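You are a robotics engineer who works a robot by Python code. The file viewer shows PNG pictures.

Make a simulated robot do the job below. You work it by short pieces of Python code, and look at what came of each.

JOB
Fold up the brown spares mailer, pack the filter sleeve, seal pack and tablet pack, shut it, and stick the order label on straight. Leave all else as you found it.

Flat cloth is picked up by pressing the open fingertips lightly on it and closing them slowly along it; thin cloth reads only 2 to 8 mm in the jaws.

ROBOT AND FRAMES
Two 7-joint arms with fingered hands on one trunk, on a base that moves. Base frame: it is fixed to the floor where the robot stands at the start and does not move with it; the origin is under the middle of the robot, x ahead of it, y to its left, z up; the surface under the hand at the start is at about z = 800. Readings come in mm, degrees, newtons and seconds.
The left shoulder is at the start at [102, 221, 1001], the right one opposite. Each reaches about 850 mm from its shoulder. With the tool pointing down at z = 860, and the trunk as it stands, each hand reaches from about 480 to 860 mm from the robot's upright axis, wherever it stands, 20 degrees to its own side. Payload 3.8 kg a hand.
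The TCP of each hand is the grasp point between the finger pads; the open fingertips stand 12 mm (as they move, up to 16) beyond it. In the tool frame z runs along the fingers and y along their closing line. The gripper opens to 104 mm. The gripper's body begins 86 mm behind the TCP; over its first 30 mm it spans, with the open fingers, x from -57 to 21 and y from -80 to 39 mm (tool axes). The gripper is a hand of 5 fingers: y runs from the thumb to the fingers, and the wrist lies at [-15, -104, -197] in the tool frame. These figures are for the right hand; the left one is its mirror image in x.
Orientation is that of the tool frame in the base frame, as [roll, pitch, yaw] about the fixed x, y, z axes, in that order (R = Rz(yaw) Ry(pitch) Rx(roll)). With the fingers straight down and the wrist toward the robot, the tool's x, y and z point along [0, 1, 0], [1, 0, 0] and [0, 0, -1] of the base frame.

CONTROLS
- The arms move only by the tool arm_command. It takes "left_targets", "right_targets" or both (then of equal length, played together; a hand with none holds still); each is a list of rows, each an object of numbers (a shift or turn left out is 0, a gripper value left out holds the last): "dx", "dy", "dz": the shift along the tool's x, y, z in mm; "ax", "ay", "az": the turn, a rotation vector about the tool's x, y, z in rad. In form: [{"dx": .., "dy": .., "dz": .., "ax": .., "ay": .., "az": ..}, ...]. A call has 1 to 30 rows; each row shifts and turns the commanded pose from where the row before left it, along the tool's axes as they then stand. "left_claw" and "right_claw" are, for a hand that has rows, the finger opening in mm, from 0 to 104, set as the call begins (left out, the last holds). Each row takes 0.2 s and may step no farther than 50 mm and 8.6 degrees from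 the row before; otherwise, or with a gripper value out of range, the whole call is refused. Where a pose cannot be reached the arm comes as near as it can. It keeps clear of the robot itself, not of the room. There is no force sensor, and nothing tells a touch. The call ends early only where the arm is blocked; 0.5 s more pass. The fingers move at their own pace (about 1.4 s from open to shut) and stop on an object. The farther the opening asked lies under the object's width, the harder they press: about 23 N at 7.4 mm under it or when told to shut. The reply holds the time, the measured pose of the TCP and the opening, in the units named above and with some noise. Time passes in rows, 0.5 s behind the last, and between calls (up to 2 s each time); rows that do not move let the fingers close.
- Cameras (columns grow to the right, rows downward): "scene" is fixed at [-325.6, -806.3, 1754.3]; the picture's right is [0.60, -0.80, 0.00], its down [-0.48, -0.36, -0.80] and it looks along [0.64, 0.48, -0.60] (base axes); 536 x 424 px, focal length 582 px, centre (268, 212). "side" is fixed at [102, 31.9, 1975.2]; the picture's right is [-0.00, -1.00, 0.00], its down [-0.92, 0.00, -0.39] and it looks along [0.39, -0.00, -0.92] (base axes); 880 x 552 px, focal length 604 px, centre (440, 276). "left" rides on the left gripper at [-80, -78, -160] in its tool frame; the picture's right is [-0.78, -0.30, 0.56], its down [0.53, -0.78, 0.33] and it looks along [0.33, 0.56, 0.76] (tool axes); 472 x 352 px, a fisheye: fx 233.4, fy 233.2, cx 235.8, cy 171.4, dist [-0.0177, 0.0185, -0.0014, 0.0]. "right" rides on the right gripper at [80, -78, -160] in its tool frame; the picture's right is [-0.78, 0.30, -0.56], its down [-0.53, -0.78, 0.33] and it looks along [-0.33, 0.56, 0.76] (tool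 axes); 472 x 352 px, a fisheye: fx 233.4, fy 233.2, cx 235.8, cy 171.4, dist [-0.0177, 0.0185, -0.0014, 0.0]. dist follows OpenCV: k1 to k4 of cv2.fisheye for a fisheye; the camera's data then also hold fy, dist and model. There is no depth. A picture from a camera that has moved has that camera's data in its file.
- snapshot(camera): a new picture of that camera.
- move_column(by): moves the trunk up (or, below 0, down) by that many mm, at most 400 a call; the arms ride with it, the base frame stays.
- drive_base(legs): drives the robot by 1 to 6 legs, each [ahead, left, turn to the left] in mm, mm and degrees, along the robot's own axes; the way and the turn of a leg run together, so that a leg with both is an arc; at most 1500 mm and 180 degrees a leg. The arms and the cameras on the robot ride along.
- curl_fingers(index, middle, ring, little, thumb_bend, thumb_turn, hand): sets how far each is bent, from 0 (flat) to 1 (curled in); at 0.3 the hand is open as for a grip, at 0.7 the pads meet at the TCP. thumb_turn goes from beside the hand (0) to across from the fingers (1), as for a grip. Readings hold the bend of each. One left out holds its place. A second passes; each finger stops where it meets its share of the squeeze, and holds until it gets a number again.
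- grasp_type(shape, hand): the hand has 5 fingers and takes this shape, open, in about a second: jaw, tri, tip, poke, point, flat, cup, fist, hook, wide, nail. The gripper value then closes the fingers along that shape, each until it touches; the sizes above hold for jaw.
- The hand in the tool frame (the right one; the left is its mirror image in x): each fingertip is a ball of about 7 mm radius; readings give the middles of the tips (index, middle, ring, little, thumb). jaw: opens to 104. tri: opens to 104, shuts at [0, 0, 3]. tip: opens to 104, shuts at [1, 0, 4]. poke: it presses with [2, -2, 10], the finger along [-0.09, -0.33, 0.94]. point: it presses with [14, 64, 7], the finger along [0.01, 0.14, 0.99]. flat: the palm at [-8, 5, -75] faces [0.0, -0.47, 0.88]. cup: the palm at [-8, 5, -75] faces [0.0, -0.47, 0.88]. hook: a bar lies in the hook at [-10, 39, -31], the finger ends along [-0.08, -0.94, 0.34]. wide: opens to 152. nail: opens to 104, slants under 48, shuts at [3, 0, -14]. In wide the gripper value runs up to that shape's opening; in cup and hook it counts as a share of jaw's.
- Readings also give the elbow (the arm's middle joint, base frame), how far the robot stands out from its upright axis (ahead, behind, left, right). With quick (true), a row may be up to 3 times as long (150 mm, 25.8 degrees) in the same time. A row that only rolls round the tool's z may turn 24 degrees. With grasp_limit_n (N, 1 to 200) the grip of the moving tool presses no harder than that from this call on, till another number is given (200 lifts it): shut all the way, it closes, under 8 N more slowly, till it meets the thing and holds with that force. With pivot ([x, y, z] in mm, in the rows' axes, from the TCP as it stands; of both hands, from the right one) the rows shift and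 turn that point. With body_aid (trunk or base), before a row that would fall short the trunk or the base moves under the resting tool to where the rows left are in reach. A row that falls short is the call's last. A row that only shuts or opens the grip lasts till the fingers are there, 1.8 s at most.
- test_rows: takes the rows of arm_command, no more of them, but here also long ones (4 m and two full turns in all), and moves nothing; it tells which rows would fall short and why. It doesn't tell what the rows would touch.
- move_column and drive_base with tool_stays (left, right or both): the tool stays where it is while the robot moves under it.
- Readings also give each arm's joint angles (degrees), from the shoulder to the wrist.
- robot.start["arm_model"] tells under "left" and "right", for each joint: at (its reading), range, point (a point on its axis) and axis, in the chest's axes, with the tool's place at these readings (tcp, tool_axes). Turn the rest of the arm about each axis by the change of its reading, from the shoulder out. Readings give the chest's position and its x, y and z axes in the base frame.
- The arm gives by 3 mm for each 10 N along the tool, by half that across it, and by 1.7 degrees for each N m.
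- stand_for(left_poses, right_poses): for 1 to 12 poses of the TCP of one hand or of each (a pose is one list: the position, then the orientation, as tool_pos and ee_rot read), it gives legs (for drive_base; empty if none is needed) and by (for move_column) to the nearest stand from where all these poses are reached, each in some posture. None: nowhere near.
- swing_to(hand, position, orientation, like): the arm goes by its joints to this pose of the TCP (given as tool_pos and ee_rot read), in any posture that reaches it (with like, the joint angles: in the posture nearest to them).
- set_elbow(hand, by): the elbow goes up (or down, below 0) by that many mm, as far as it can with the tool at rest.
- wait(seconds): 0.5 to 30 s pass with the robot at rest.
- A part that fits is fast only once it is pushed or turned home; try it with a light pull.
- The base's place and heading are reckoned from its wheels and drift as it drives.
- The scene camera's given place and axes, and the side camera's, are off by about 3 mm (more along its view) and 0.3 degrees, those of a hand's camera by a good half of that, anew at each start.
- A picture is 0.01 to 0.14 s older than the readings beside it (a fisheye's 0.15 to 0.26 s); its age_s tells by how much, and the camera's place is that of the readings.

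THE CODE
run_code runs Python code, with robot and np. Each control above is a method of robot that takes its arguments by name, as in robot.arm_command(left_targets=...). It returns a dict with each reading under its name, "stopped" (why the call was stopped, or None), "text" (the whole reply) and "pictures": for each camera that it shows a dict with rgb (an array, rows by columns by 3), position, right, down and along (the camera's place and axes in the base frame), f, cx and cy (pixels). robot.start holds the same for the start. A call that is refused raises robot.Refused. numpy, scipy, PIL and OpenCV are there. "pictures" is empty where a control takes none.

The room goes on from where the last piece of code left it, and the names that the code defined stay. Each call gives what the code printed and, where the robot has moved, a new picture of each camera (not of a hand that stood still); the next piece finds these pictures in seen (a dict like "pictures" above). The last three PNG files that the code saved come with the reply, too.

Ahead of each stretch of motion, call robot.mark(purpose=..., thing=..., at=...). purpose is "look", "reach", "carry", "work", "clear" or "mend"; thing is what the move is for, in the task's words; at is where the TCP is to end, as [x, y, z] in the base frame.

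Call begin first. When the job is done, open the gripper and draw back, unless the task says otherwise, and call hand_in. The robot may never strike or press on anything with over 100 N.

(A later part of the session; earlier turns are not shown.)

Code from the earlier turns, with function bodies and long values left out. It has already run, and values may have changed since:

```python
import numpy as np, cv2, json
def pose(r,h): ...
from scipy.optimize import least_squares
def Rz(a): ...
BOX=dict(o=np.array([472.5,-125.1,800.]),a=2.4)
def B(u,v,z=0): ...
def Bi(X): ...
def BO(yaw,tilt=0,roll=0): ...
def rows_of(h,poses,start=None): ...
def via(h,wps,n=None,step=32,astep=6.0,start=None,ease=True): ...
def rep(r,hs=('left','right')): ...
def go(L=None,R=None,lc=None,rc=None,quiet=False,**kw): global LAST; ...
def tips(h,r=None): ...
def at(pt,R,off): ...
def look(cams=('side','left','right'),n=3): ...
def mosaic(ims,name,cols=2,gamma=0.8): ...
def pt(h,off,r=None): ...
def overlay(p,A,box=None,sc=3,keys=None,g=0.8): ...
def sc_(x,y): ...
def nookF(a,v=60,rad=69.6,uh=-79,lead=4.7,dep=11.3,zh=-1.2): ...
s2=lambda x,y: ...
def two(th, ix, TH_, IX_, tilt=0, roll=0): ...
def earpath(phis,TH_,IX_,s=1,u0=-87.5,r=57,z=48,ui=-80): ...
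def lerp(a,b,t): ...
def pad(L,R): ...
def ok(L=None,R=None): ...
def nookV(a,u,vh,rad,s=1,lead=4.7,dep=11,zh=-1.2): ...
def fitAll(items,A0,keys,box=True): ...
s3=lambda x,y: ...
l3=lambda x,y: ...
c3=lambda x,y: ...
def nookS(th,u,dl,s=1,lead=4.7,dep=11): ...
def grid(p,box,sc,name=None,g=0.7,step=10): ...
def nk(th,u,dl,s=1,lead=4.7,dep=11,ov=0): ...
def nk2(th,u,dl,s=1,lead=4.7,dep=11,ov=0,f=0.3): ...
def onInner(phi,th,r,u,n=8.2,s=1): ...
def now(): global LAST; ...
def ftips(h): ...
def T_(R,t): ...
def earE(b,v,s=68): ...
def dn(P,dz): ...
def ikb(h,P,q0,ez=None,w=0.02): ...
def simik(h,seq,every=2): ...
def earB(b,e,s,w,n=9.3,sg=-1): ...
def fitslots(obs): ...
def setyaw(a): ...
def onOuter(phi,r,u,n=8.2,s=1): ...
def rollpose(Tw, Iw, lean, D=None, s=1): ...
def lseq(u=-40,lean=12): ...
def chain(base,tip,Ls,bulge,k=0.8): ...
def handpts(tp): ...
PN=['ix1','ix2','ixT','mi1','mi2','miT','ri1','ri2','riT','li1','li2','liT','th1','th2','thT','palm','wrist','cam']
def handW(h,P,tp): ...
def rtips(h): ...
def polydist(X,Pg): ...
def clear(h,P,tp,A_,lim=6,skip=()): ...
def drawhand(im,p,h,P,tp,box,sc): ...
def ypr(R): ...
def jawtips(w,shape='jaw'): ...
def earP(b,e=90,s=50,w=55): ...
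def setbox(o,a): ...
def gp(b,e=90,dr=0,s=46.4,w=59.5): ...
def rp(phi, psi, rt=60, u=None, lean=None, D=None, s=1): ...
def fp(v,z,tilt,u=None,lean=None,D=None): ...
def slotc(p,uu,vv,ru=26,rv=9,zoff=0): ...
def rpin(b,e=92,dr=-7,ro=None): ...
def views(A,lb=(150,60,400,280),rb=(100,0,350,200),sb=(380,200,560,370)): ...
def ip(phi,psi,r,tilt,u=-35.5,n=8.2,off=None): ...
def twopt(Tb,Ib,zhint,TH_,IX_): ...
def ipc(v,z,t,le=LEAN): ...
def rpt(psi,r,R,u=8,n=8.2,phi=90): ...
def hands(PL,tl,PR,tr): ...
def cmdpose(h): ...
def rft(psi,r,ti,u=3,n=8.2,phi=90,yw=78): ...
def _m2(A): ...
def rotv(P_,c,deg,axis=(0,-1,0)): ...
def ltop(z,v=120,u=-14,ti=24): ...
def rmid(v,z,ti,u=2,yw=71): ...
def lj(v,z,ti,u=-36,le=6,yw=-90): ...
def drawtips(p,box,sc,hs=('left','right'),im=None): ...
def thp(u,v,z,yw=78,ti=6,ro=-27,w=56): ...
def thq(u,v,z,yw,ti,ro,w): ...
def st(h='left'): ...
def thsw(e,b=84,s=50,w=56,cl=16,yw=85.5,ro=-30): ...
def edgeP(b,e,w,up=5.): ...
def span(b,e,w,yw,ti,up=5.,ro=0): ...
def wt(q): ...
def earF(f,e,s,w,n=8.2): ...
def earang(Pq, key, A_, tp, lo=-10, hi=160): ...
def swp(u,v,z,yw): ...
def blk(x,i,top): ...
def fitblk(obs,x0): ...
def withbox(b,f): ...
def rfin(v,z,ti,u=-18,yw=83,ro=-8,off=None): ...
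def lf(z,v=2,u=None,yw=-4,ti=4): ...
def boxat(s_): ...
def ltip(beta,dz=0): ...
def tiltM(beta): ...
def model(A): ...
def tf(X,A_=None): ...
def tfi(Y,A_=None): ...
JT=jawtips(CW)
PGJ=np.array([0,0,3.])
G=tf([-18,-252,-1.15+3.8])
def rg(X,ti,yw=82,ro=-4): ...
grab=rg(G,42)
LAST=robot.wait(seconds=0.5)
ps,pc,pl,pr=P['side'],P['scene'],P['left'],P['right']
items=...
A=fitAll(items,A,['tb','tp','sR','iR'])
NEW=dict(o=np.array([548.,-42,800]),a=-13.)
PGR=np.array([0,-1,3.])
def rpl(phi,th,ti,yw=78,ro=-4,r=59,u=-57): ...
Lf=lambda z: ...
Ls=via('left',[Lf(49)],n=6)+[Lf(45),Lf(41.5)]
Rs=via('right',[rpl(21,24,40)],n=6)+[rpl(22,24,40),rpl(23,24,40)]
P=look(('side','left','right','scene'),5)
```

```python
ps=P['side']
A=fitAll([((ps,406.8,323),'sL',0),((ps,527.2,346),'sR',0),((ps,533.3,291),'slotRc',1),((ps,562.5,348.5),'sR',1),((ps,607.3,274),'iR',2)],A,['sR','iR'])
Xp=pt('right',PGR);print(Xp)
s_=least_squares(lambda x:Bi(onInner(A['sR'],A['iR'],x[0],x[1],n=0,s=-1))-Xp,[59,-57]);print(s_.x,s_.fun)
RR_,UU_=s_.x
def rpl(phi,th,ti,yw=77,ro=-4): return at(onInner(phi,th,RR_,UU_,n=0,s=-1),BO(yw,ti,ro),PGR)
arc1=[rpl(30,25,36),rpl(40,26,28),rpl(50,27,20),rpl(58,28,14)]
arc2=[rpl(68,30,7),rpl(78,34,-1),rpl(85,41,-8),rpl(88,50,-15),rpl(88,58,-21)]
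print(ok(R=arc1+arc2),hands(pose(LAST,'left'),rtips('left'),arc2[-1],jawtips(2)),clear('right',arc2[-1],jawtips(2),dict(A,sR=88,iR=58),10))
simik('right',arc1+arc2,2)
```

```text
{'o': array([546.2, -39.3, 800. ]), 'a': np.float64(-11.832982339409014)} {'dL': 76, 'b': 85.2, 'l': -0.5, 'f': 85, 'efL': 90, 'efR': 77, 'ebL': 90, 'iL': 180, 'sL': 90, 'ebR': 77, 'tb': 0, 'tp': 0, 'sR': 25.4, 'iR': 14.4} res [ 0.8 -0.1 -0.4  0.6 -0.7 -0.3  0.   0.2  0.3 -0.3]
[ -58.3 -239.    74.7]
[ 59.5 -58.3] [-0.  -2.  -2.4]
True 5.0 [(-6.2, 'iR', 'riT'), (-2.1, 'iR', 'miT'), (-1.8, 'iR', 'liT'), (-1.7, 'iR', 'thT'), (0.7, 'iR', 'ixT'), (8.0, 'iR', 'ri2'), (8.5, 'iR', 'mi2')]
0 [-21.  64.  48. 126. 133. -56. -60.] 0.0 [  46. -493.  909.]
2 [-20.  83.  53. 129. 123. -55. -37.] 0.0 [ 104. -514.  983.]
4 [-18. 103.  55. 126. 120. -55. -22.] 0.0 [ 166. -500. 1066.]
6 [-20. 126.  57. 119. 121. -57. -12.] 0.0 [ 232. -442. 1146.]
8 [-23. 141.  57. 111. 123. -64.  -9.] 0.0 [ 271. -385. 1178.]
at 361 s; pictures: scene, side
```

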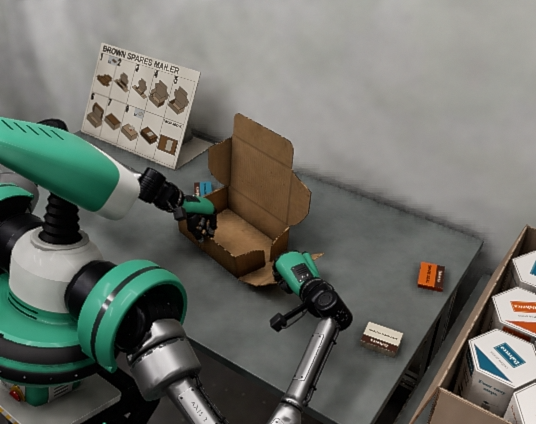

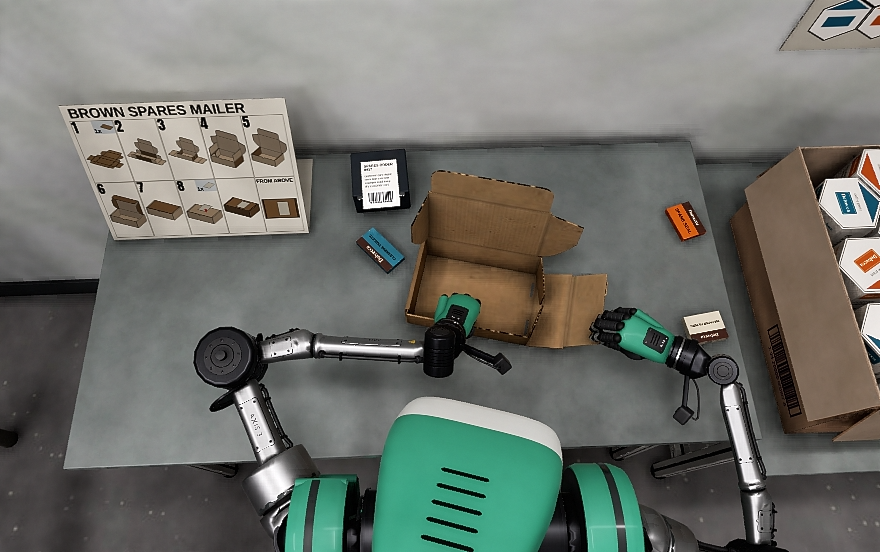

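```python
arc=[rpl(30,20,37),rpl(40,22,30),rpl(50,25,23),rpl(60,28,16),rpl(70,31,10),rpl(79,35,5),rpl(85,40,2),rpl(87,44,0)]
print(hands(pose(LAST,'left'),rtips('left'),arc[-1],jawtips(2)),clear('right',arc[-1],jawtips(2),dict(A,sR=87,iR=44),10))
robot.mark(purpose='work',thing='right side wall of the brown spares mailer',at=arc[-1][0].round(0).tolist())
go(R=arc[:4]);rep(LAST,['left'])
A.update(sR=60,iR=28,efR=86,ebR=86)
P=look(('side','left','right','scene'),4)
mosaic([overlay(P['side'],A,(390,160,650,370),3.7),overlay(P['left'],A,(180,0,470,250),3.3,keys=['f','slotR','sR','iR','efR','ebR']),overlay(P['right'],A,(70,30,310,270),3.5,keys=['f','sR','iR']),grid(P['scene'],(165,190,345,310),5.3,g=0.7)],'a.png',gamma=1)
```

```text
34.0 [(-7.8, 'iR', 'riT'), (-3.2, 'iR', 'miT'), (-2.3, 'iR', 'thT'), (0.3, 'iR', 'ixT'), (2.5, 'iR', 'liT'), (8.1, 'iR', 'mi2'), (8.8, 'iR', 'ri2')]
t 362.0 stopped: None
  right box [ -59.9 -164.7  136.2] err [-1.6 -0.8  4.4] rot err [-1.1 -0.4  1.2] w 0.8 q [-18  91  54 128 122 -54 -31] elb [ 132 -512 1018]
t 362.0 stopped: None
  left box [-81.1   4.2  51. ] err [ 0.  -0.8  6.5] rot err [-0.   0.9  0.4] w 0.1 q [116  35 -90 128  59 -80  78] elb [ 355  363 1040]
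at 362 s; pictures: scene, right, side, a.png
```

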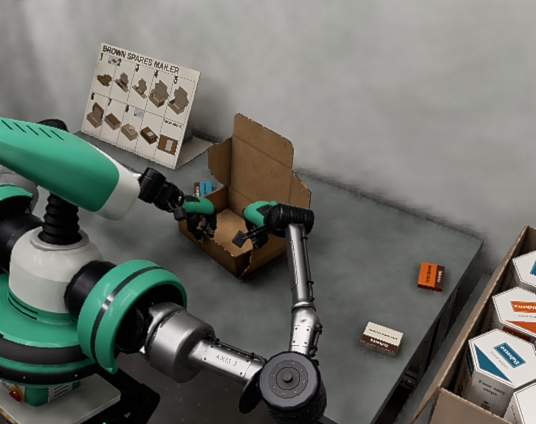

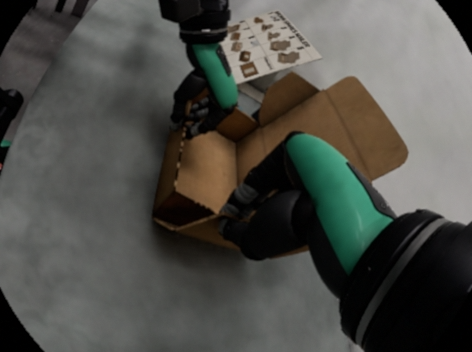

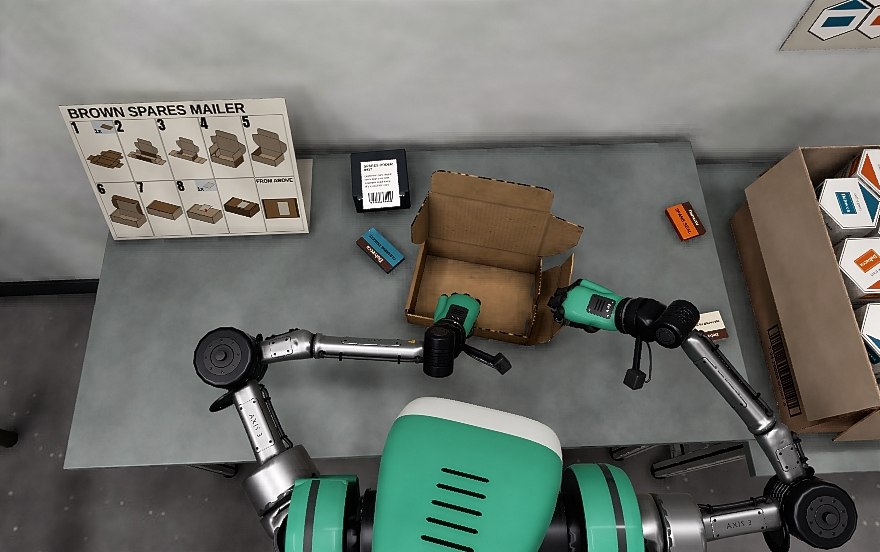

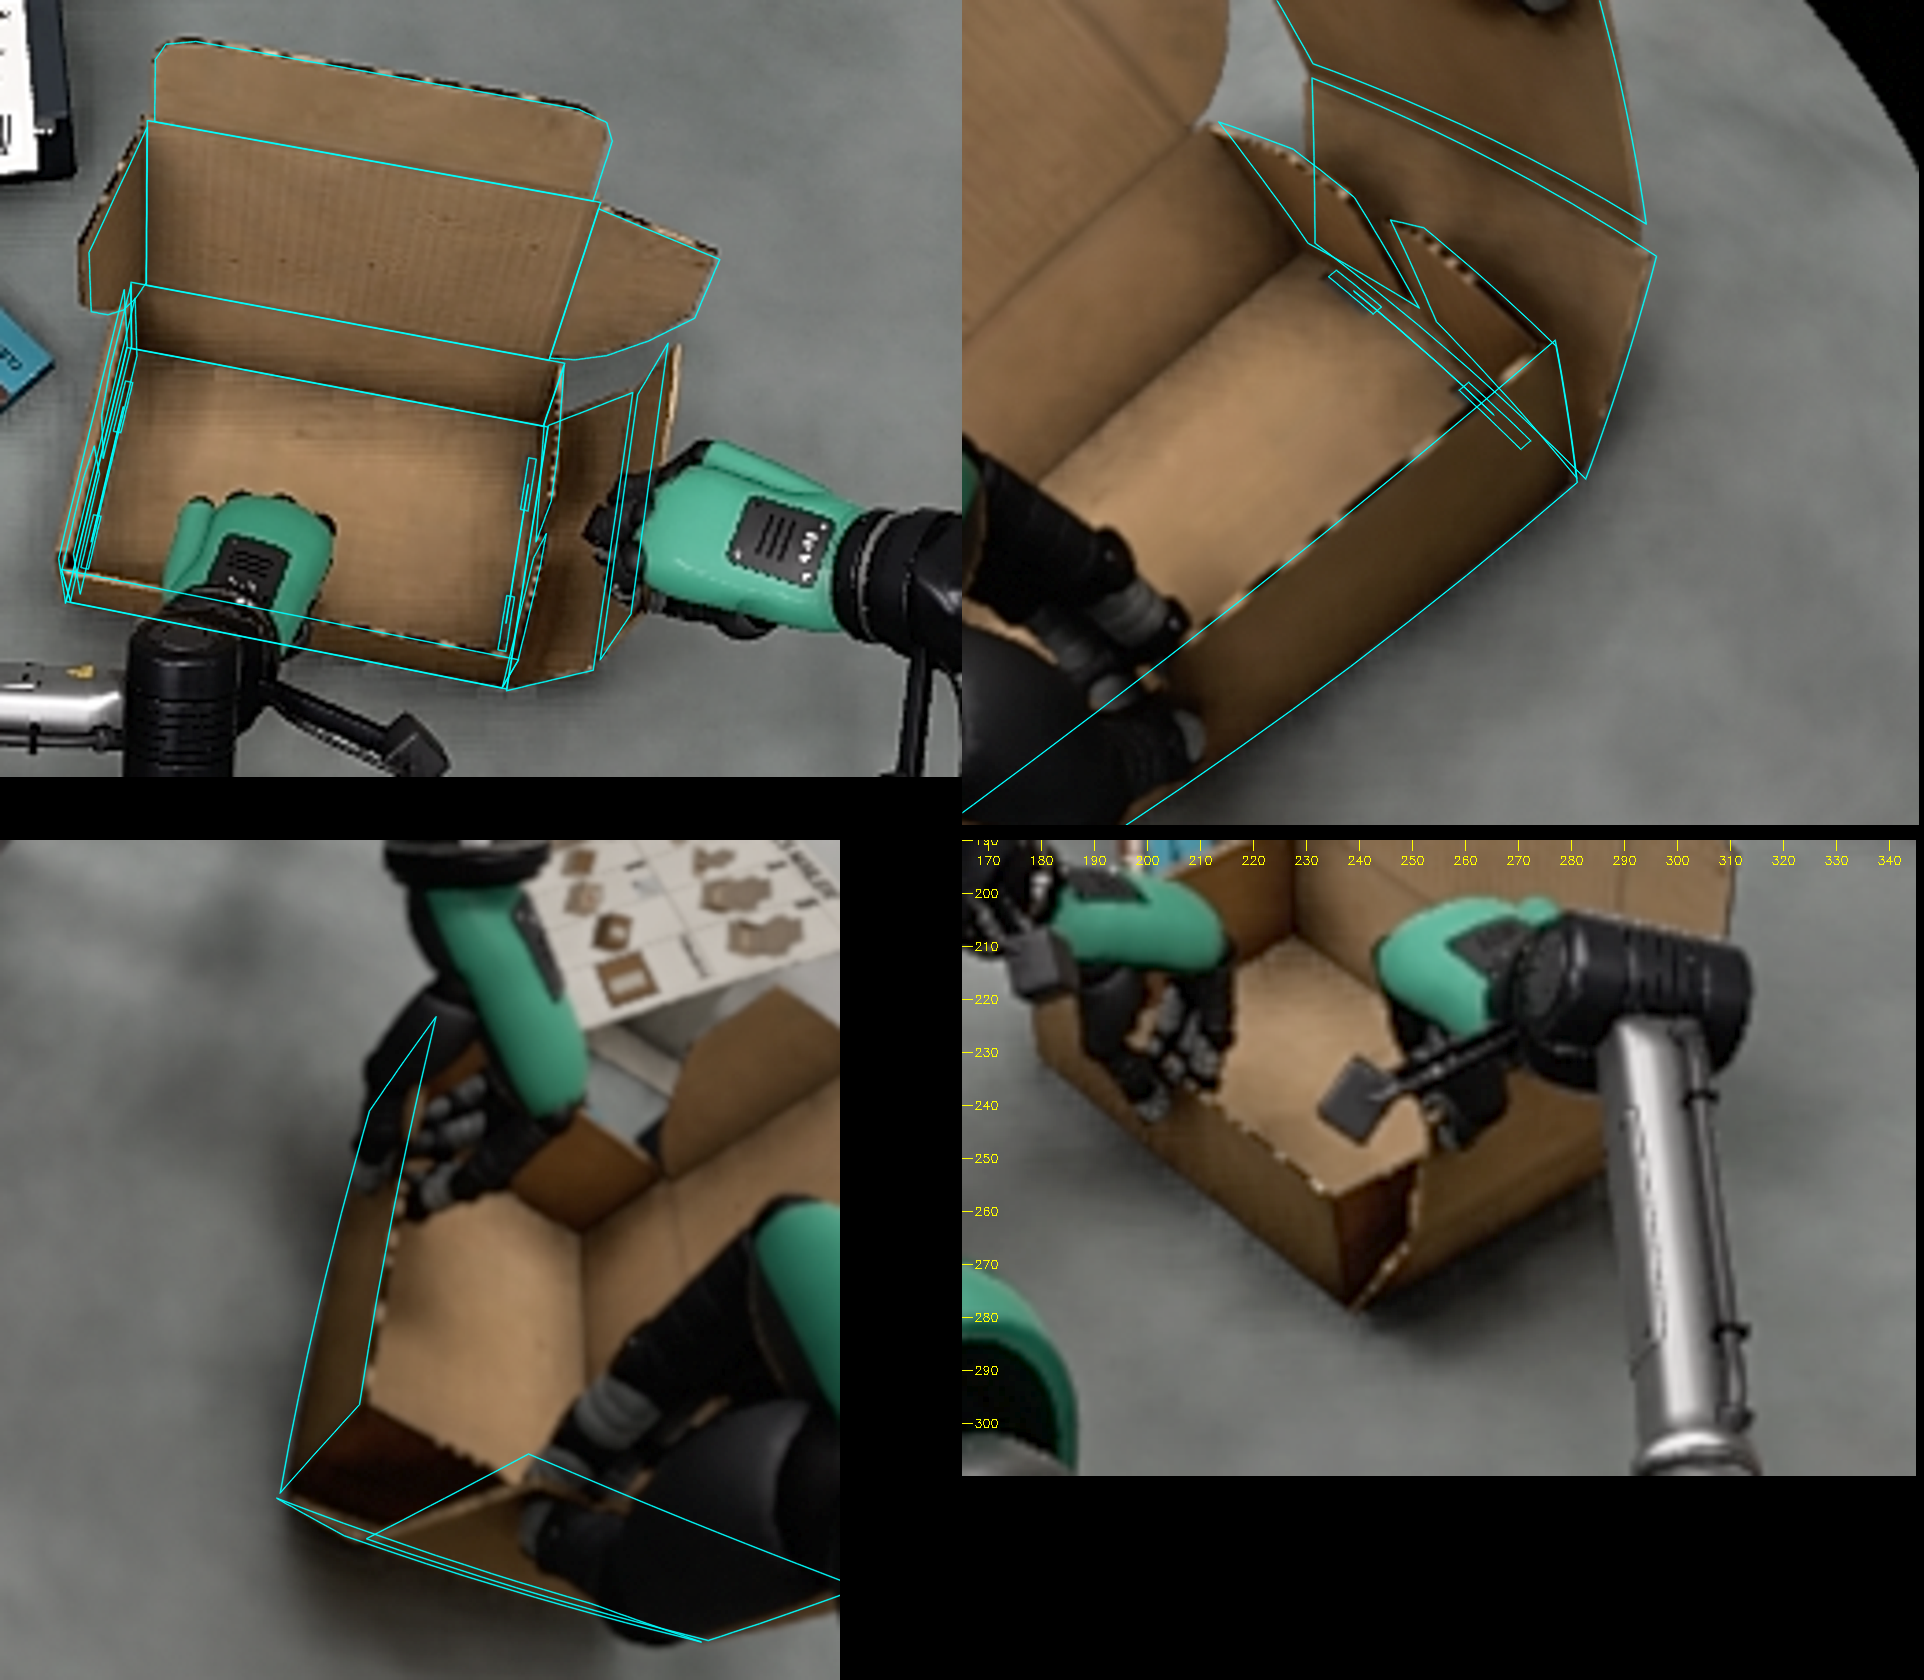

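```python
go(R=arc[4:]);rep(LAST,['left'])
pq=look(('side','left'),3)
mosaic([overlay(pq['side'],dict(A,sR=87,iR=44,efR=89,ebR=89),(450,200,610,370),5),overlay(pq['left'],dict(A,sR=87,iR=44,efR=89,ebR=89),(180,0,470,250),3.3,keys=['f','slotR','sR','iR','efR','ebR'])],'a.png',gamma=1)
CW=51;JT=jawtips(CW);FO=np.array([-2.5,JT[0,1],3.5])
def rroll(phi,th,ti,r=52,u=-22,yw=84,ro=-5,cw=51,gap=0.):
    tp=jawtips(cw);fo=np.array([-2.5,tp[0,1],3.5]);A_=dict(A,sR=phi,iR=th);Pg=model(A_)['iR']
    for n in np.arange(45,4,-0.5):
        q=at(onInner(phi,th,r,u,n=n,s=-1),BO(yw,ti,ro),fo);X,rr,nm=handW('right',q,tp);Xb=(X-BOX['o'])@Rz(BOX['a'])
        m=nm<12;d=polydist(Xb[m]+[0,0,1.15],Pg)-rr[m]-1.15
        if d.min()<=gap: return q,n,PN[nm[m][d.argmin()]]
    return q,n,None
for phi,th,ti in [(44,18,40),(55,24,42),(66,30,44),(76,38,46),(84,48,46),(87,62,42),(88,78,36),(88,92,30),(88,106,24),(88,120,17)]:
    q,n,w_=rroll(phi,th,ti);T=np.array([Bi(q[0]+q[1]@t) for t in JT])
    print(phi,th,ti,n,w_,T[[0,2,4]].round(0).tolist(),clear('right',q,JT,dict(A,sR=phi,iR=th,efR=89,ebR=89),5,skip=('iR',)),hands(pose(LAST,'left'),rtips('left'),q,JT))
```

```text
t 363.4 stopped: None
  right box [-61.9 -85.5 131. ] err [-3.7 -0.3  4.2] rot err [-0.9 -0.3  1.3] w 0.8 q [-21 121  58 122 120 -53 -14] elb [ 220 -457 1122]
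t 363.4 stopped: None
  left box [-81.8   3.8  50.8] err [-0.8 -1.   6.3] rot err [-0.   0.9  0.4] w 0.1 q [117  35 -90 128  59 -80  79] elb [ 356  362 1040]
44 18 40 15.5 ix2 [[-30.0, -217.0, 94.0], [2.0, -224.0, 99.0], [-30.0, -269.0, 52.0]] [] 195.0
55 24 42 9.0 ixT [[-30.0, -185.0, 114.0], [2.0, -192.0, 120.0], [-30.0, -236.0, 71.0]] [] 165.0
66 30 44 9.5 ixT [[-30.0, -157.0, 125.0], [2.0, -164.0, 130.0], [-30.0, -205.0, 80.0]] [] 138.0
76 38 46 9.5 ixT [[-30.0, -126.0, 128.0], [2.0, -134.0, 133.0], [-29.0, -174.0, 82.0]] [] 109.0
84 48 46 9.5 ixT [[-30.0, -99.0, 123.0], [2.0, -107.0, 128.0], [-29.0, -147.0, 77.0]] [] 83.0
87 62 42 9.0 ixT [[-30.0, -82.0, 112.0], [2.0, -89.0, 118.0], [-30.0, -133.0, 69.0]] [(-2.2, 'sR', 'thT'), (3.2, 'efR', 'thT')] 65.0
88 78 36 9.0 ixT [[-30.0, -72.0, 99.0], [2.0, -78.0, 104.0], [-30.0, -126.0, 61.0]] [(-7.0, 'sR', 'thT'), (-3.0, 'efR', 'thT')] 53.0
88 92 30 8.5 ixT [[-30.0, -67.0, 85.0], [2.0, -73.0, 91.0], [-31.0, -126.0, 53.0]] [(-7.4, 'sR', 'thT'), (-3.7, 'efR', 'thT')] 49.0
88 106 24 8.5 ixT [[-30.0, -66.0, 72.0], [2.0, -72.0, 78.0], [-31.0, -128.0, 46.0]] [(-5.2, 'sR', 'thT'), (-1.7, 'efR', 'thT')] 45.0
88 120 17 8.0 miT [[-30.0, -69.0, 58.0], [2.0, -73.0, 64.0], [-31.0, -133.0, 40.0]] [(0.1, 'sR', 'thT'), (3.3, 'efR', 'thT')] 46.0
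at 363 s; pictures: scene, right, side, a.png
```

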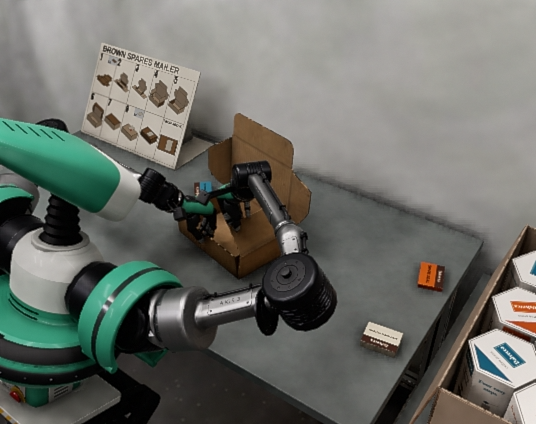

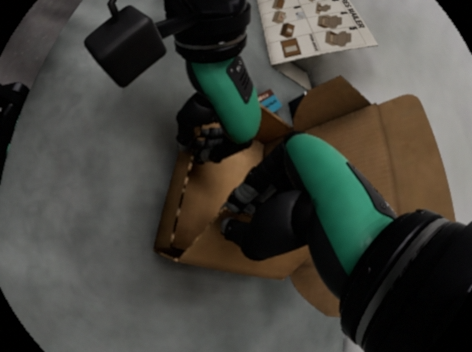

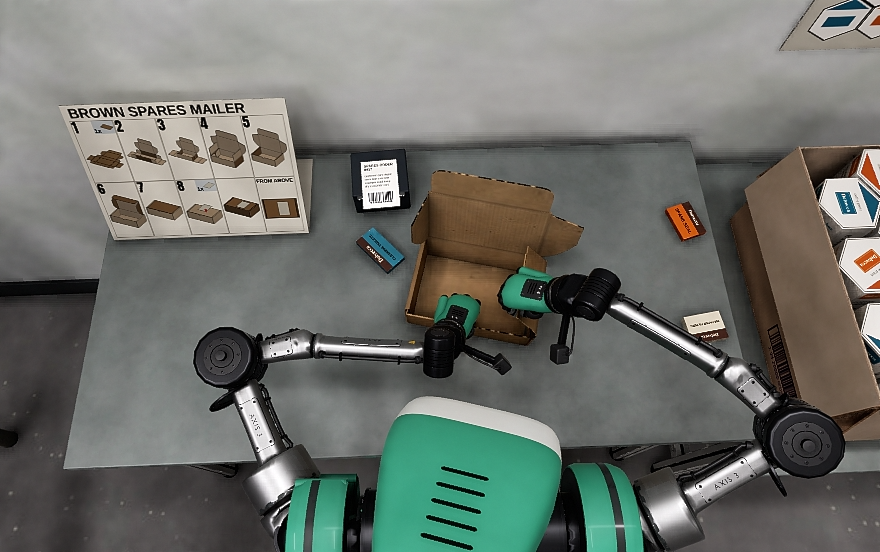

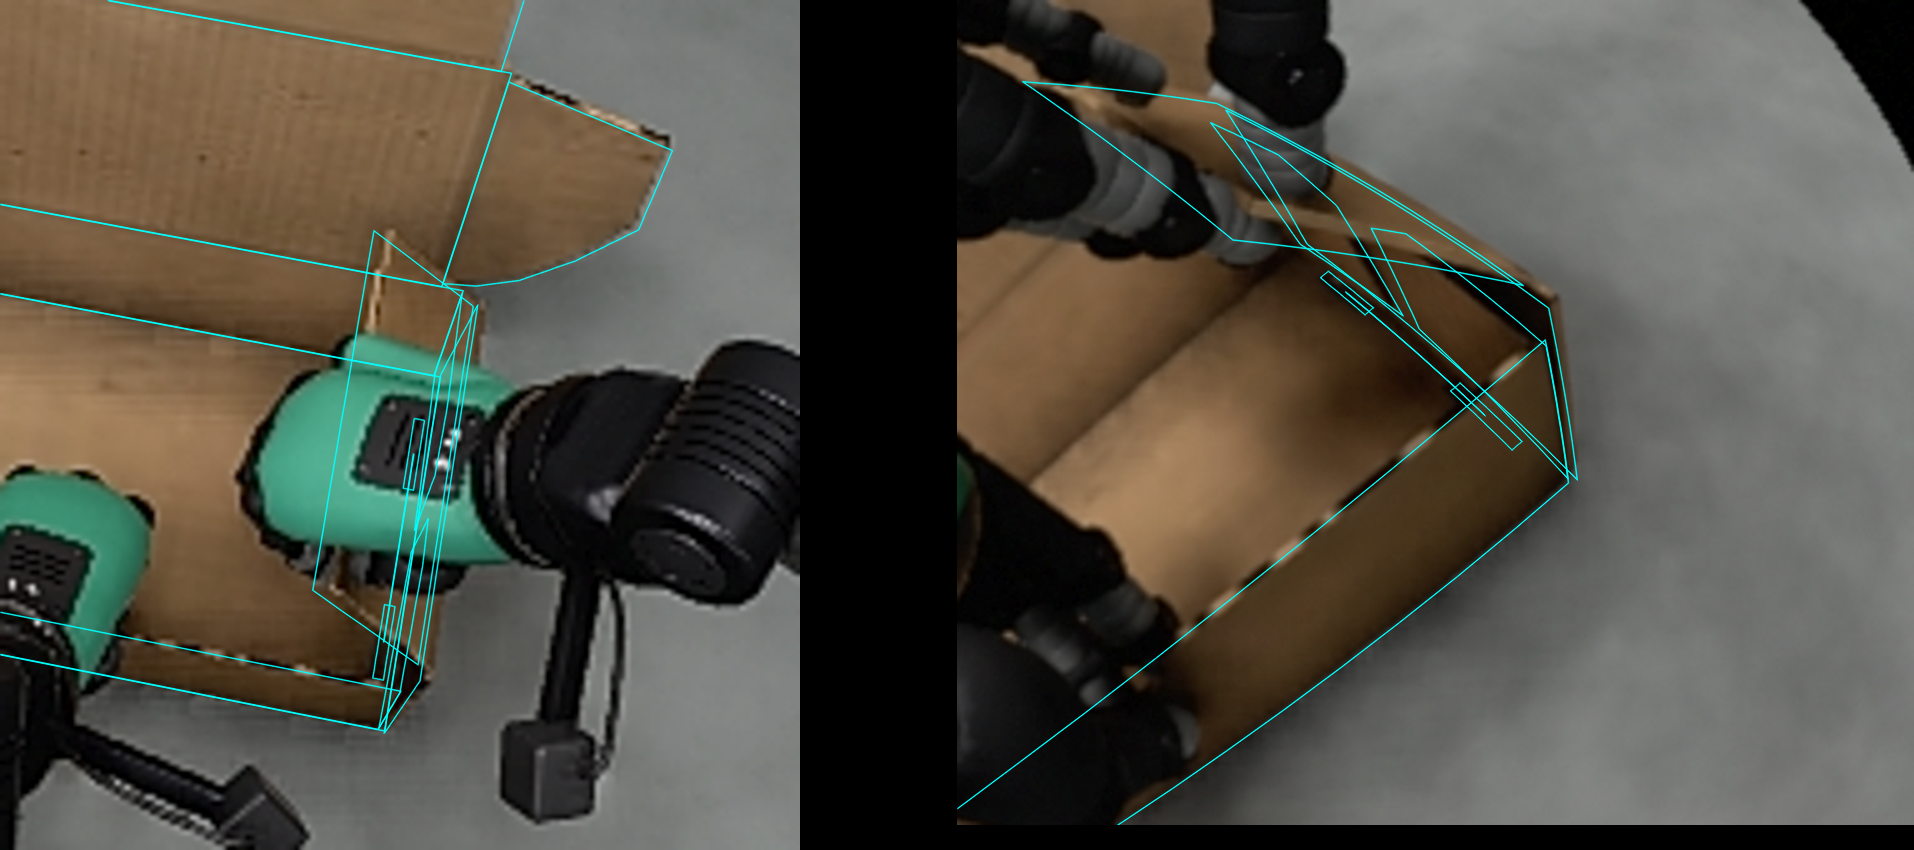

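```python
CW=58;JT=jawtips(CW);FO=np.array([-2.5,JT[0,1],3.5])
def rfin(v,z,ti,u=-22,yw=84,ro=-5): return at(B(u,v,z),BO(yw,ti,ro),FO)
back=[rpl(82,41,3),rpl(73,36,8),rpl(62,30,14),rpl(53,26,20)]
over=via('right',[rfin(-200,146,30,u=-42,yw=80),rfin(-240,138,37,u=-28,yw=83),rfin(-240,106,40)],start=back[-1],n=7)
Ar=dict(A,sR=45,iR=20,efR=84,ebR=84)
print([clear('right',q,JT,Ar,6)[:1] for q in back[-1:]+over])
def rr2(phi,th,**k):
    for ti in np.arange(46,-6,-1.):
        q,n,w_=rroll(phi,th,ti,cw=CW,**k)
        c=clear('right',q,JT,dict(A,sR=phi,iR=th),1.5,skip=('iR','efR','ebR'))
        if not c: return q,ti
for phi,th in [(84,48),(87,62),(88,78),(88,92),(88,106),(88,120),(88.5,132)]:
    q,ti=rr2(phi,th);print(phi,th,ti,np.array([Bi(q[0]+q[1]@t) for t in JT])[[0,4]].round(0).tolist())
print(robot.test_rows(right_targets=rows_of('right',back+over+[rroll(p_,t_,ti,cw=CW)[0] for p_,t_,ti in [(55,24,41),(76,38,43),(87,62,41),(88,92,26),(88,120,18)]]))['text'][:200])
```

```text
[[(1.3, 'iR', 'thT')], [], [], [], [], [], [], []]
84 48 46.0 [[-30.0, -99.0, 123.0], [-30.0, -152.0, 72.0]]
87 62 44.0 [[-30.0, -82.0, 112.0], [-30.0, -136.0, 63.0]]
88 78 31.0 [[-30.0, -72.0, 99.0], [-31.0, -135.0, 62.0]]
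88 92 24.0 [[-30.0, -68.0, 85.0], [-32.0, -135.0, 57.0]]
88 106 23.0 [[-30.0, -66.0, 72.0], [-32.0, -134.0, 45.0]]
88 120 29.0 [[-30.0, -69.0, 58.0], [-31.0, -134.0, 24.0]]
88.5 132 35.0 [[-30.0, -72.0, 47.0], [-31.0, -133.0, 7.0]]
every row is in reach
right fingertips at the last pose, as now bent (base frame): [[497.0, -133.0, 849.0], [511.0, -134.0, 851.0], [527.0, -135.0, 856.0], [536.0, -151.0, 867.0], [499.0, -146.0, 847.
at 363 s; pictures: scene, side
```

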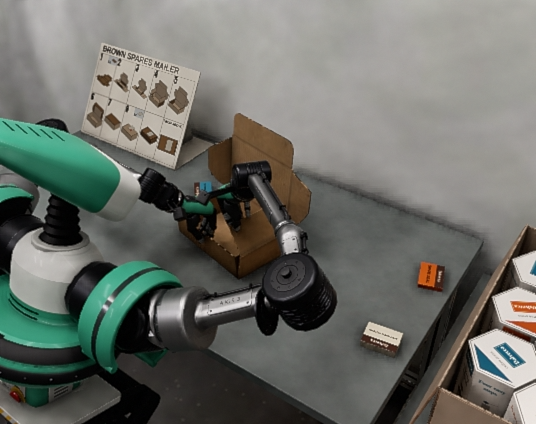

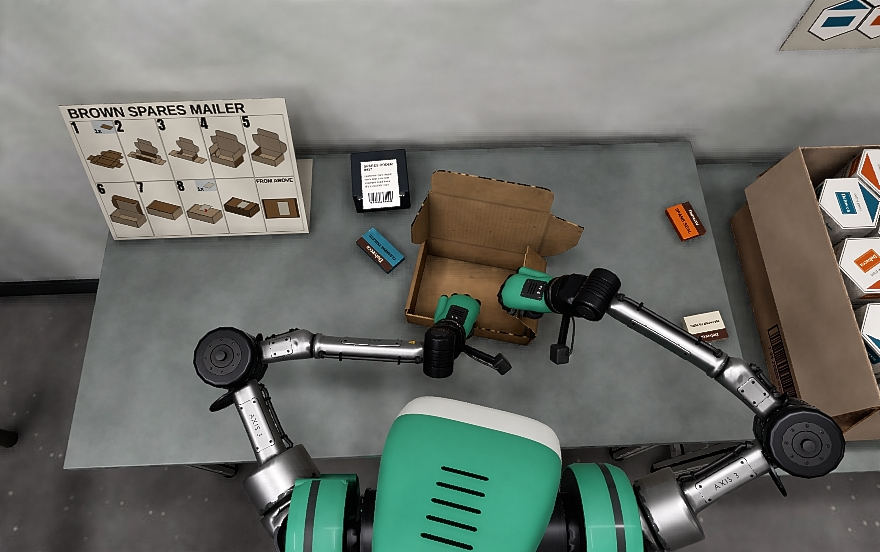

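```python
robot.mark(purpose='reach',thing='right inner wall of the brown spares mailer',at=over[-1][0].round(0).tolist())
go(R=back,rc=CW);print(rtips('right')[[0,1,4]])
pq=look(('side','left'),3)
mosaic([overlay(pq['side'],Ar,(450,200,650,370),5),overlay(pq['left'],Ar,(180,0,470,250),3.3,keys=['f','slotR','sR','iR','efR','ebR'])],'a.png',gamma=1)
```

```text
t 364.8 stopped: None
  right box [ -58.2 -181.7  126.1] err [ 0.3 -0.3  0.6] rot err [-0.2 -0.3  0.4] w 52.0 q [-19  84  54 129 124 -55 -36] elb [ 110 -511  983]
[[  6.7  35.3   3.8]
 [-11.7  36.8   3.1]
 [ -0.7 -35.9   2.9]]
at 365 s; pictures: scene, right, side, a.png
```

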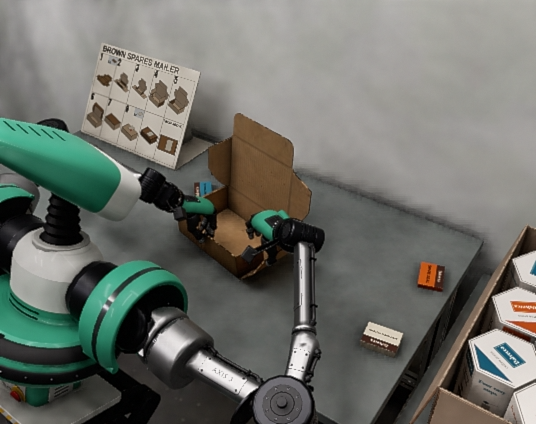

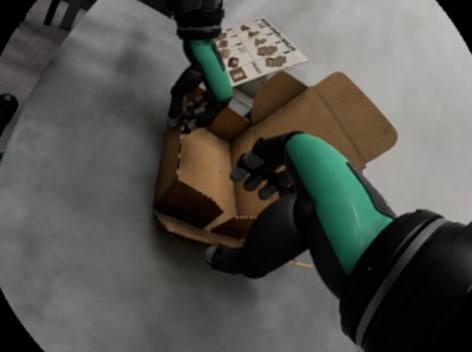

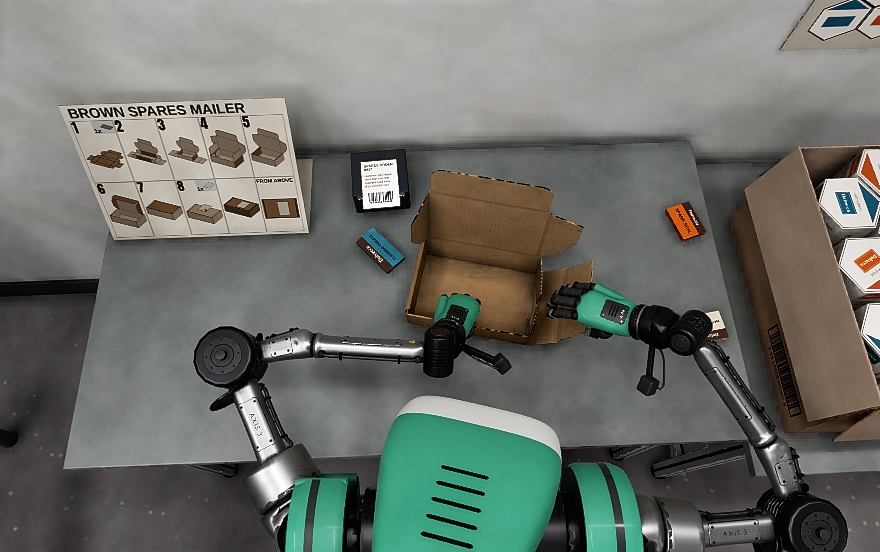

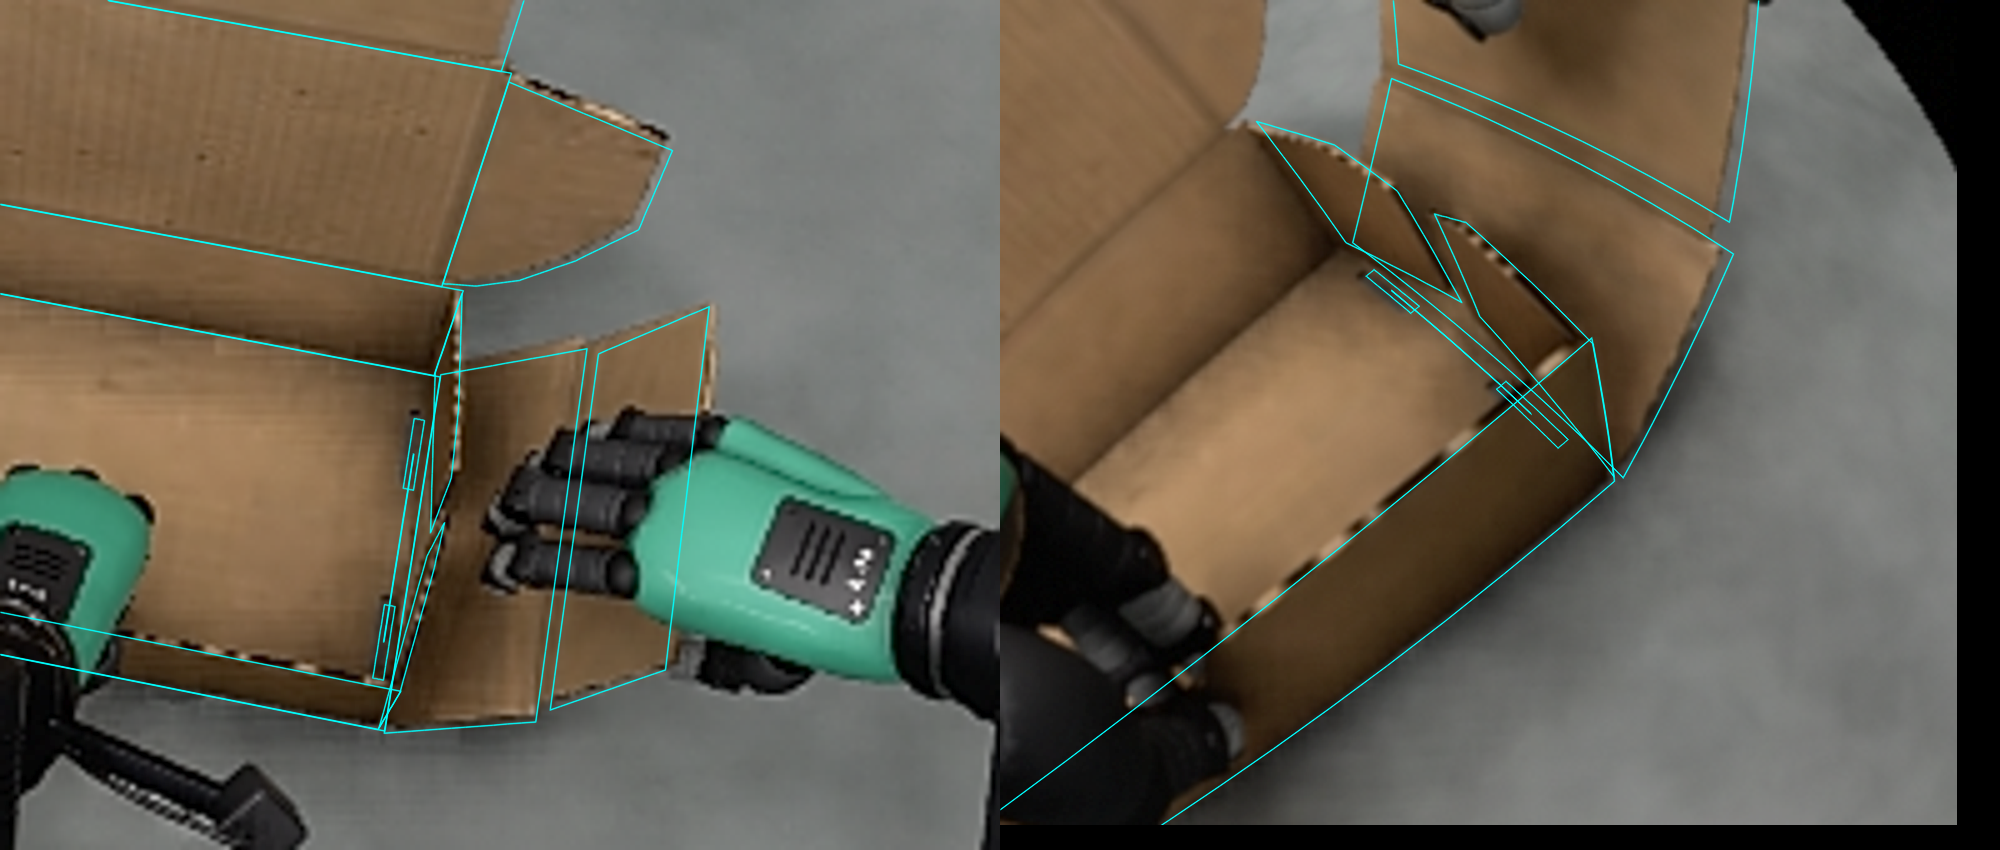

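```python
go(R=over);print(tips('right')[[0,1,4]])
P=look(('side','left','scene','right'),5)
mosaic([grid(P['side'],(500,245,620,360),7.5,g=0.75),grid(P['left'],(250,0,440,170),5,g=0.7),overlay(P['right'],Ar,(70,30,310,270),3.5,keys=['f','sR','iR']),grid(P['scene'],(200,200,345,310),6.3,g=0.7)],'a.png',gamma=1)
```

```text
t 366.9 stopped: None
  right box [ -27.1 -268.3   86.8] err [1.  0.7 1.4] rot err [-0.3 -0.4  0.5] w 58.0 q [-17  71  42 110 148 -65 -78] elb [  76 -503  929]
[[ -29.2 -238.4  106.7]
 [ -13.3 -240.2  107.3]
 [ -28.6 -294.6   60.9]]
at 367 s; pictures: scene, right, side, a.png
```

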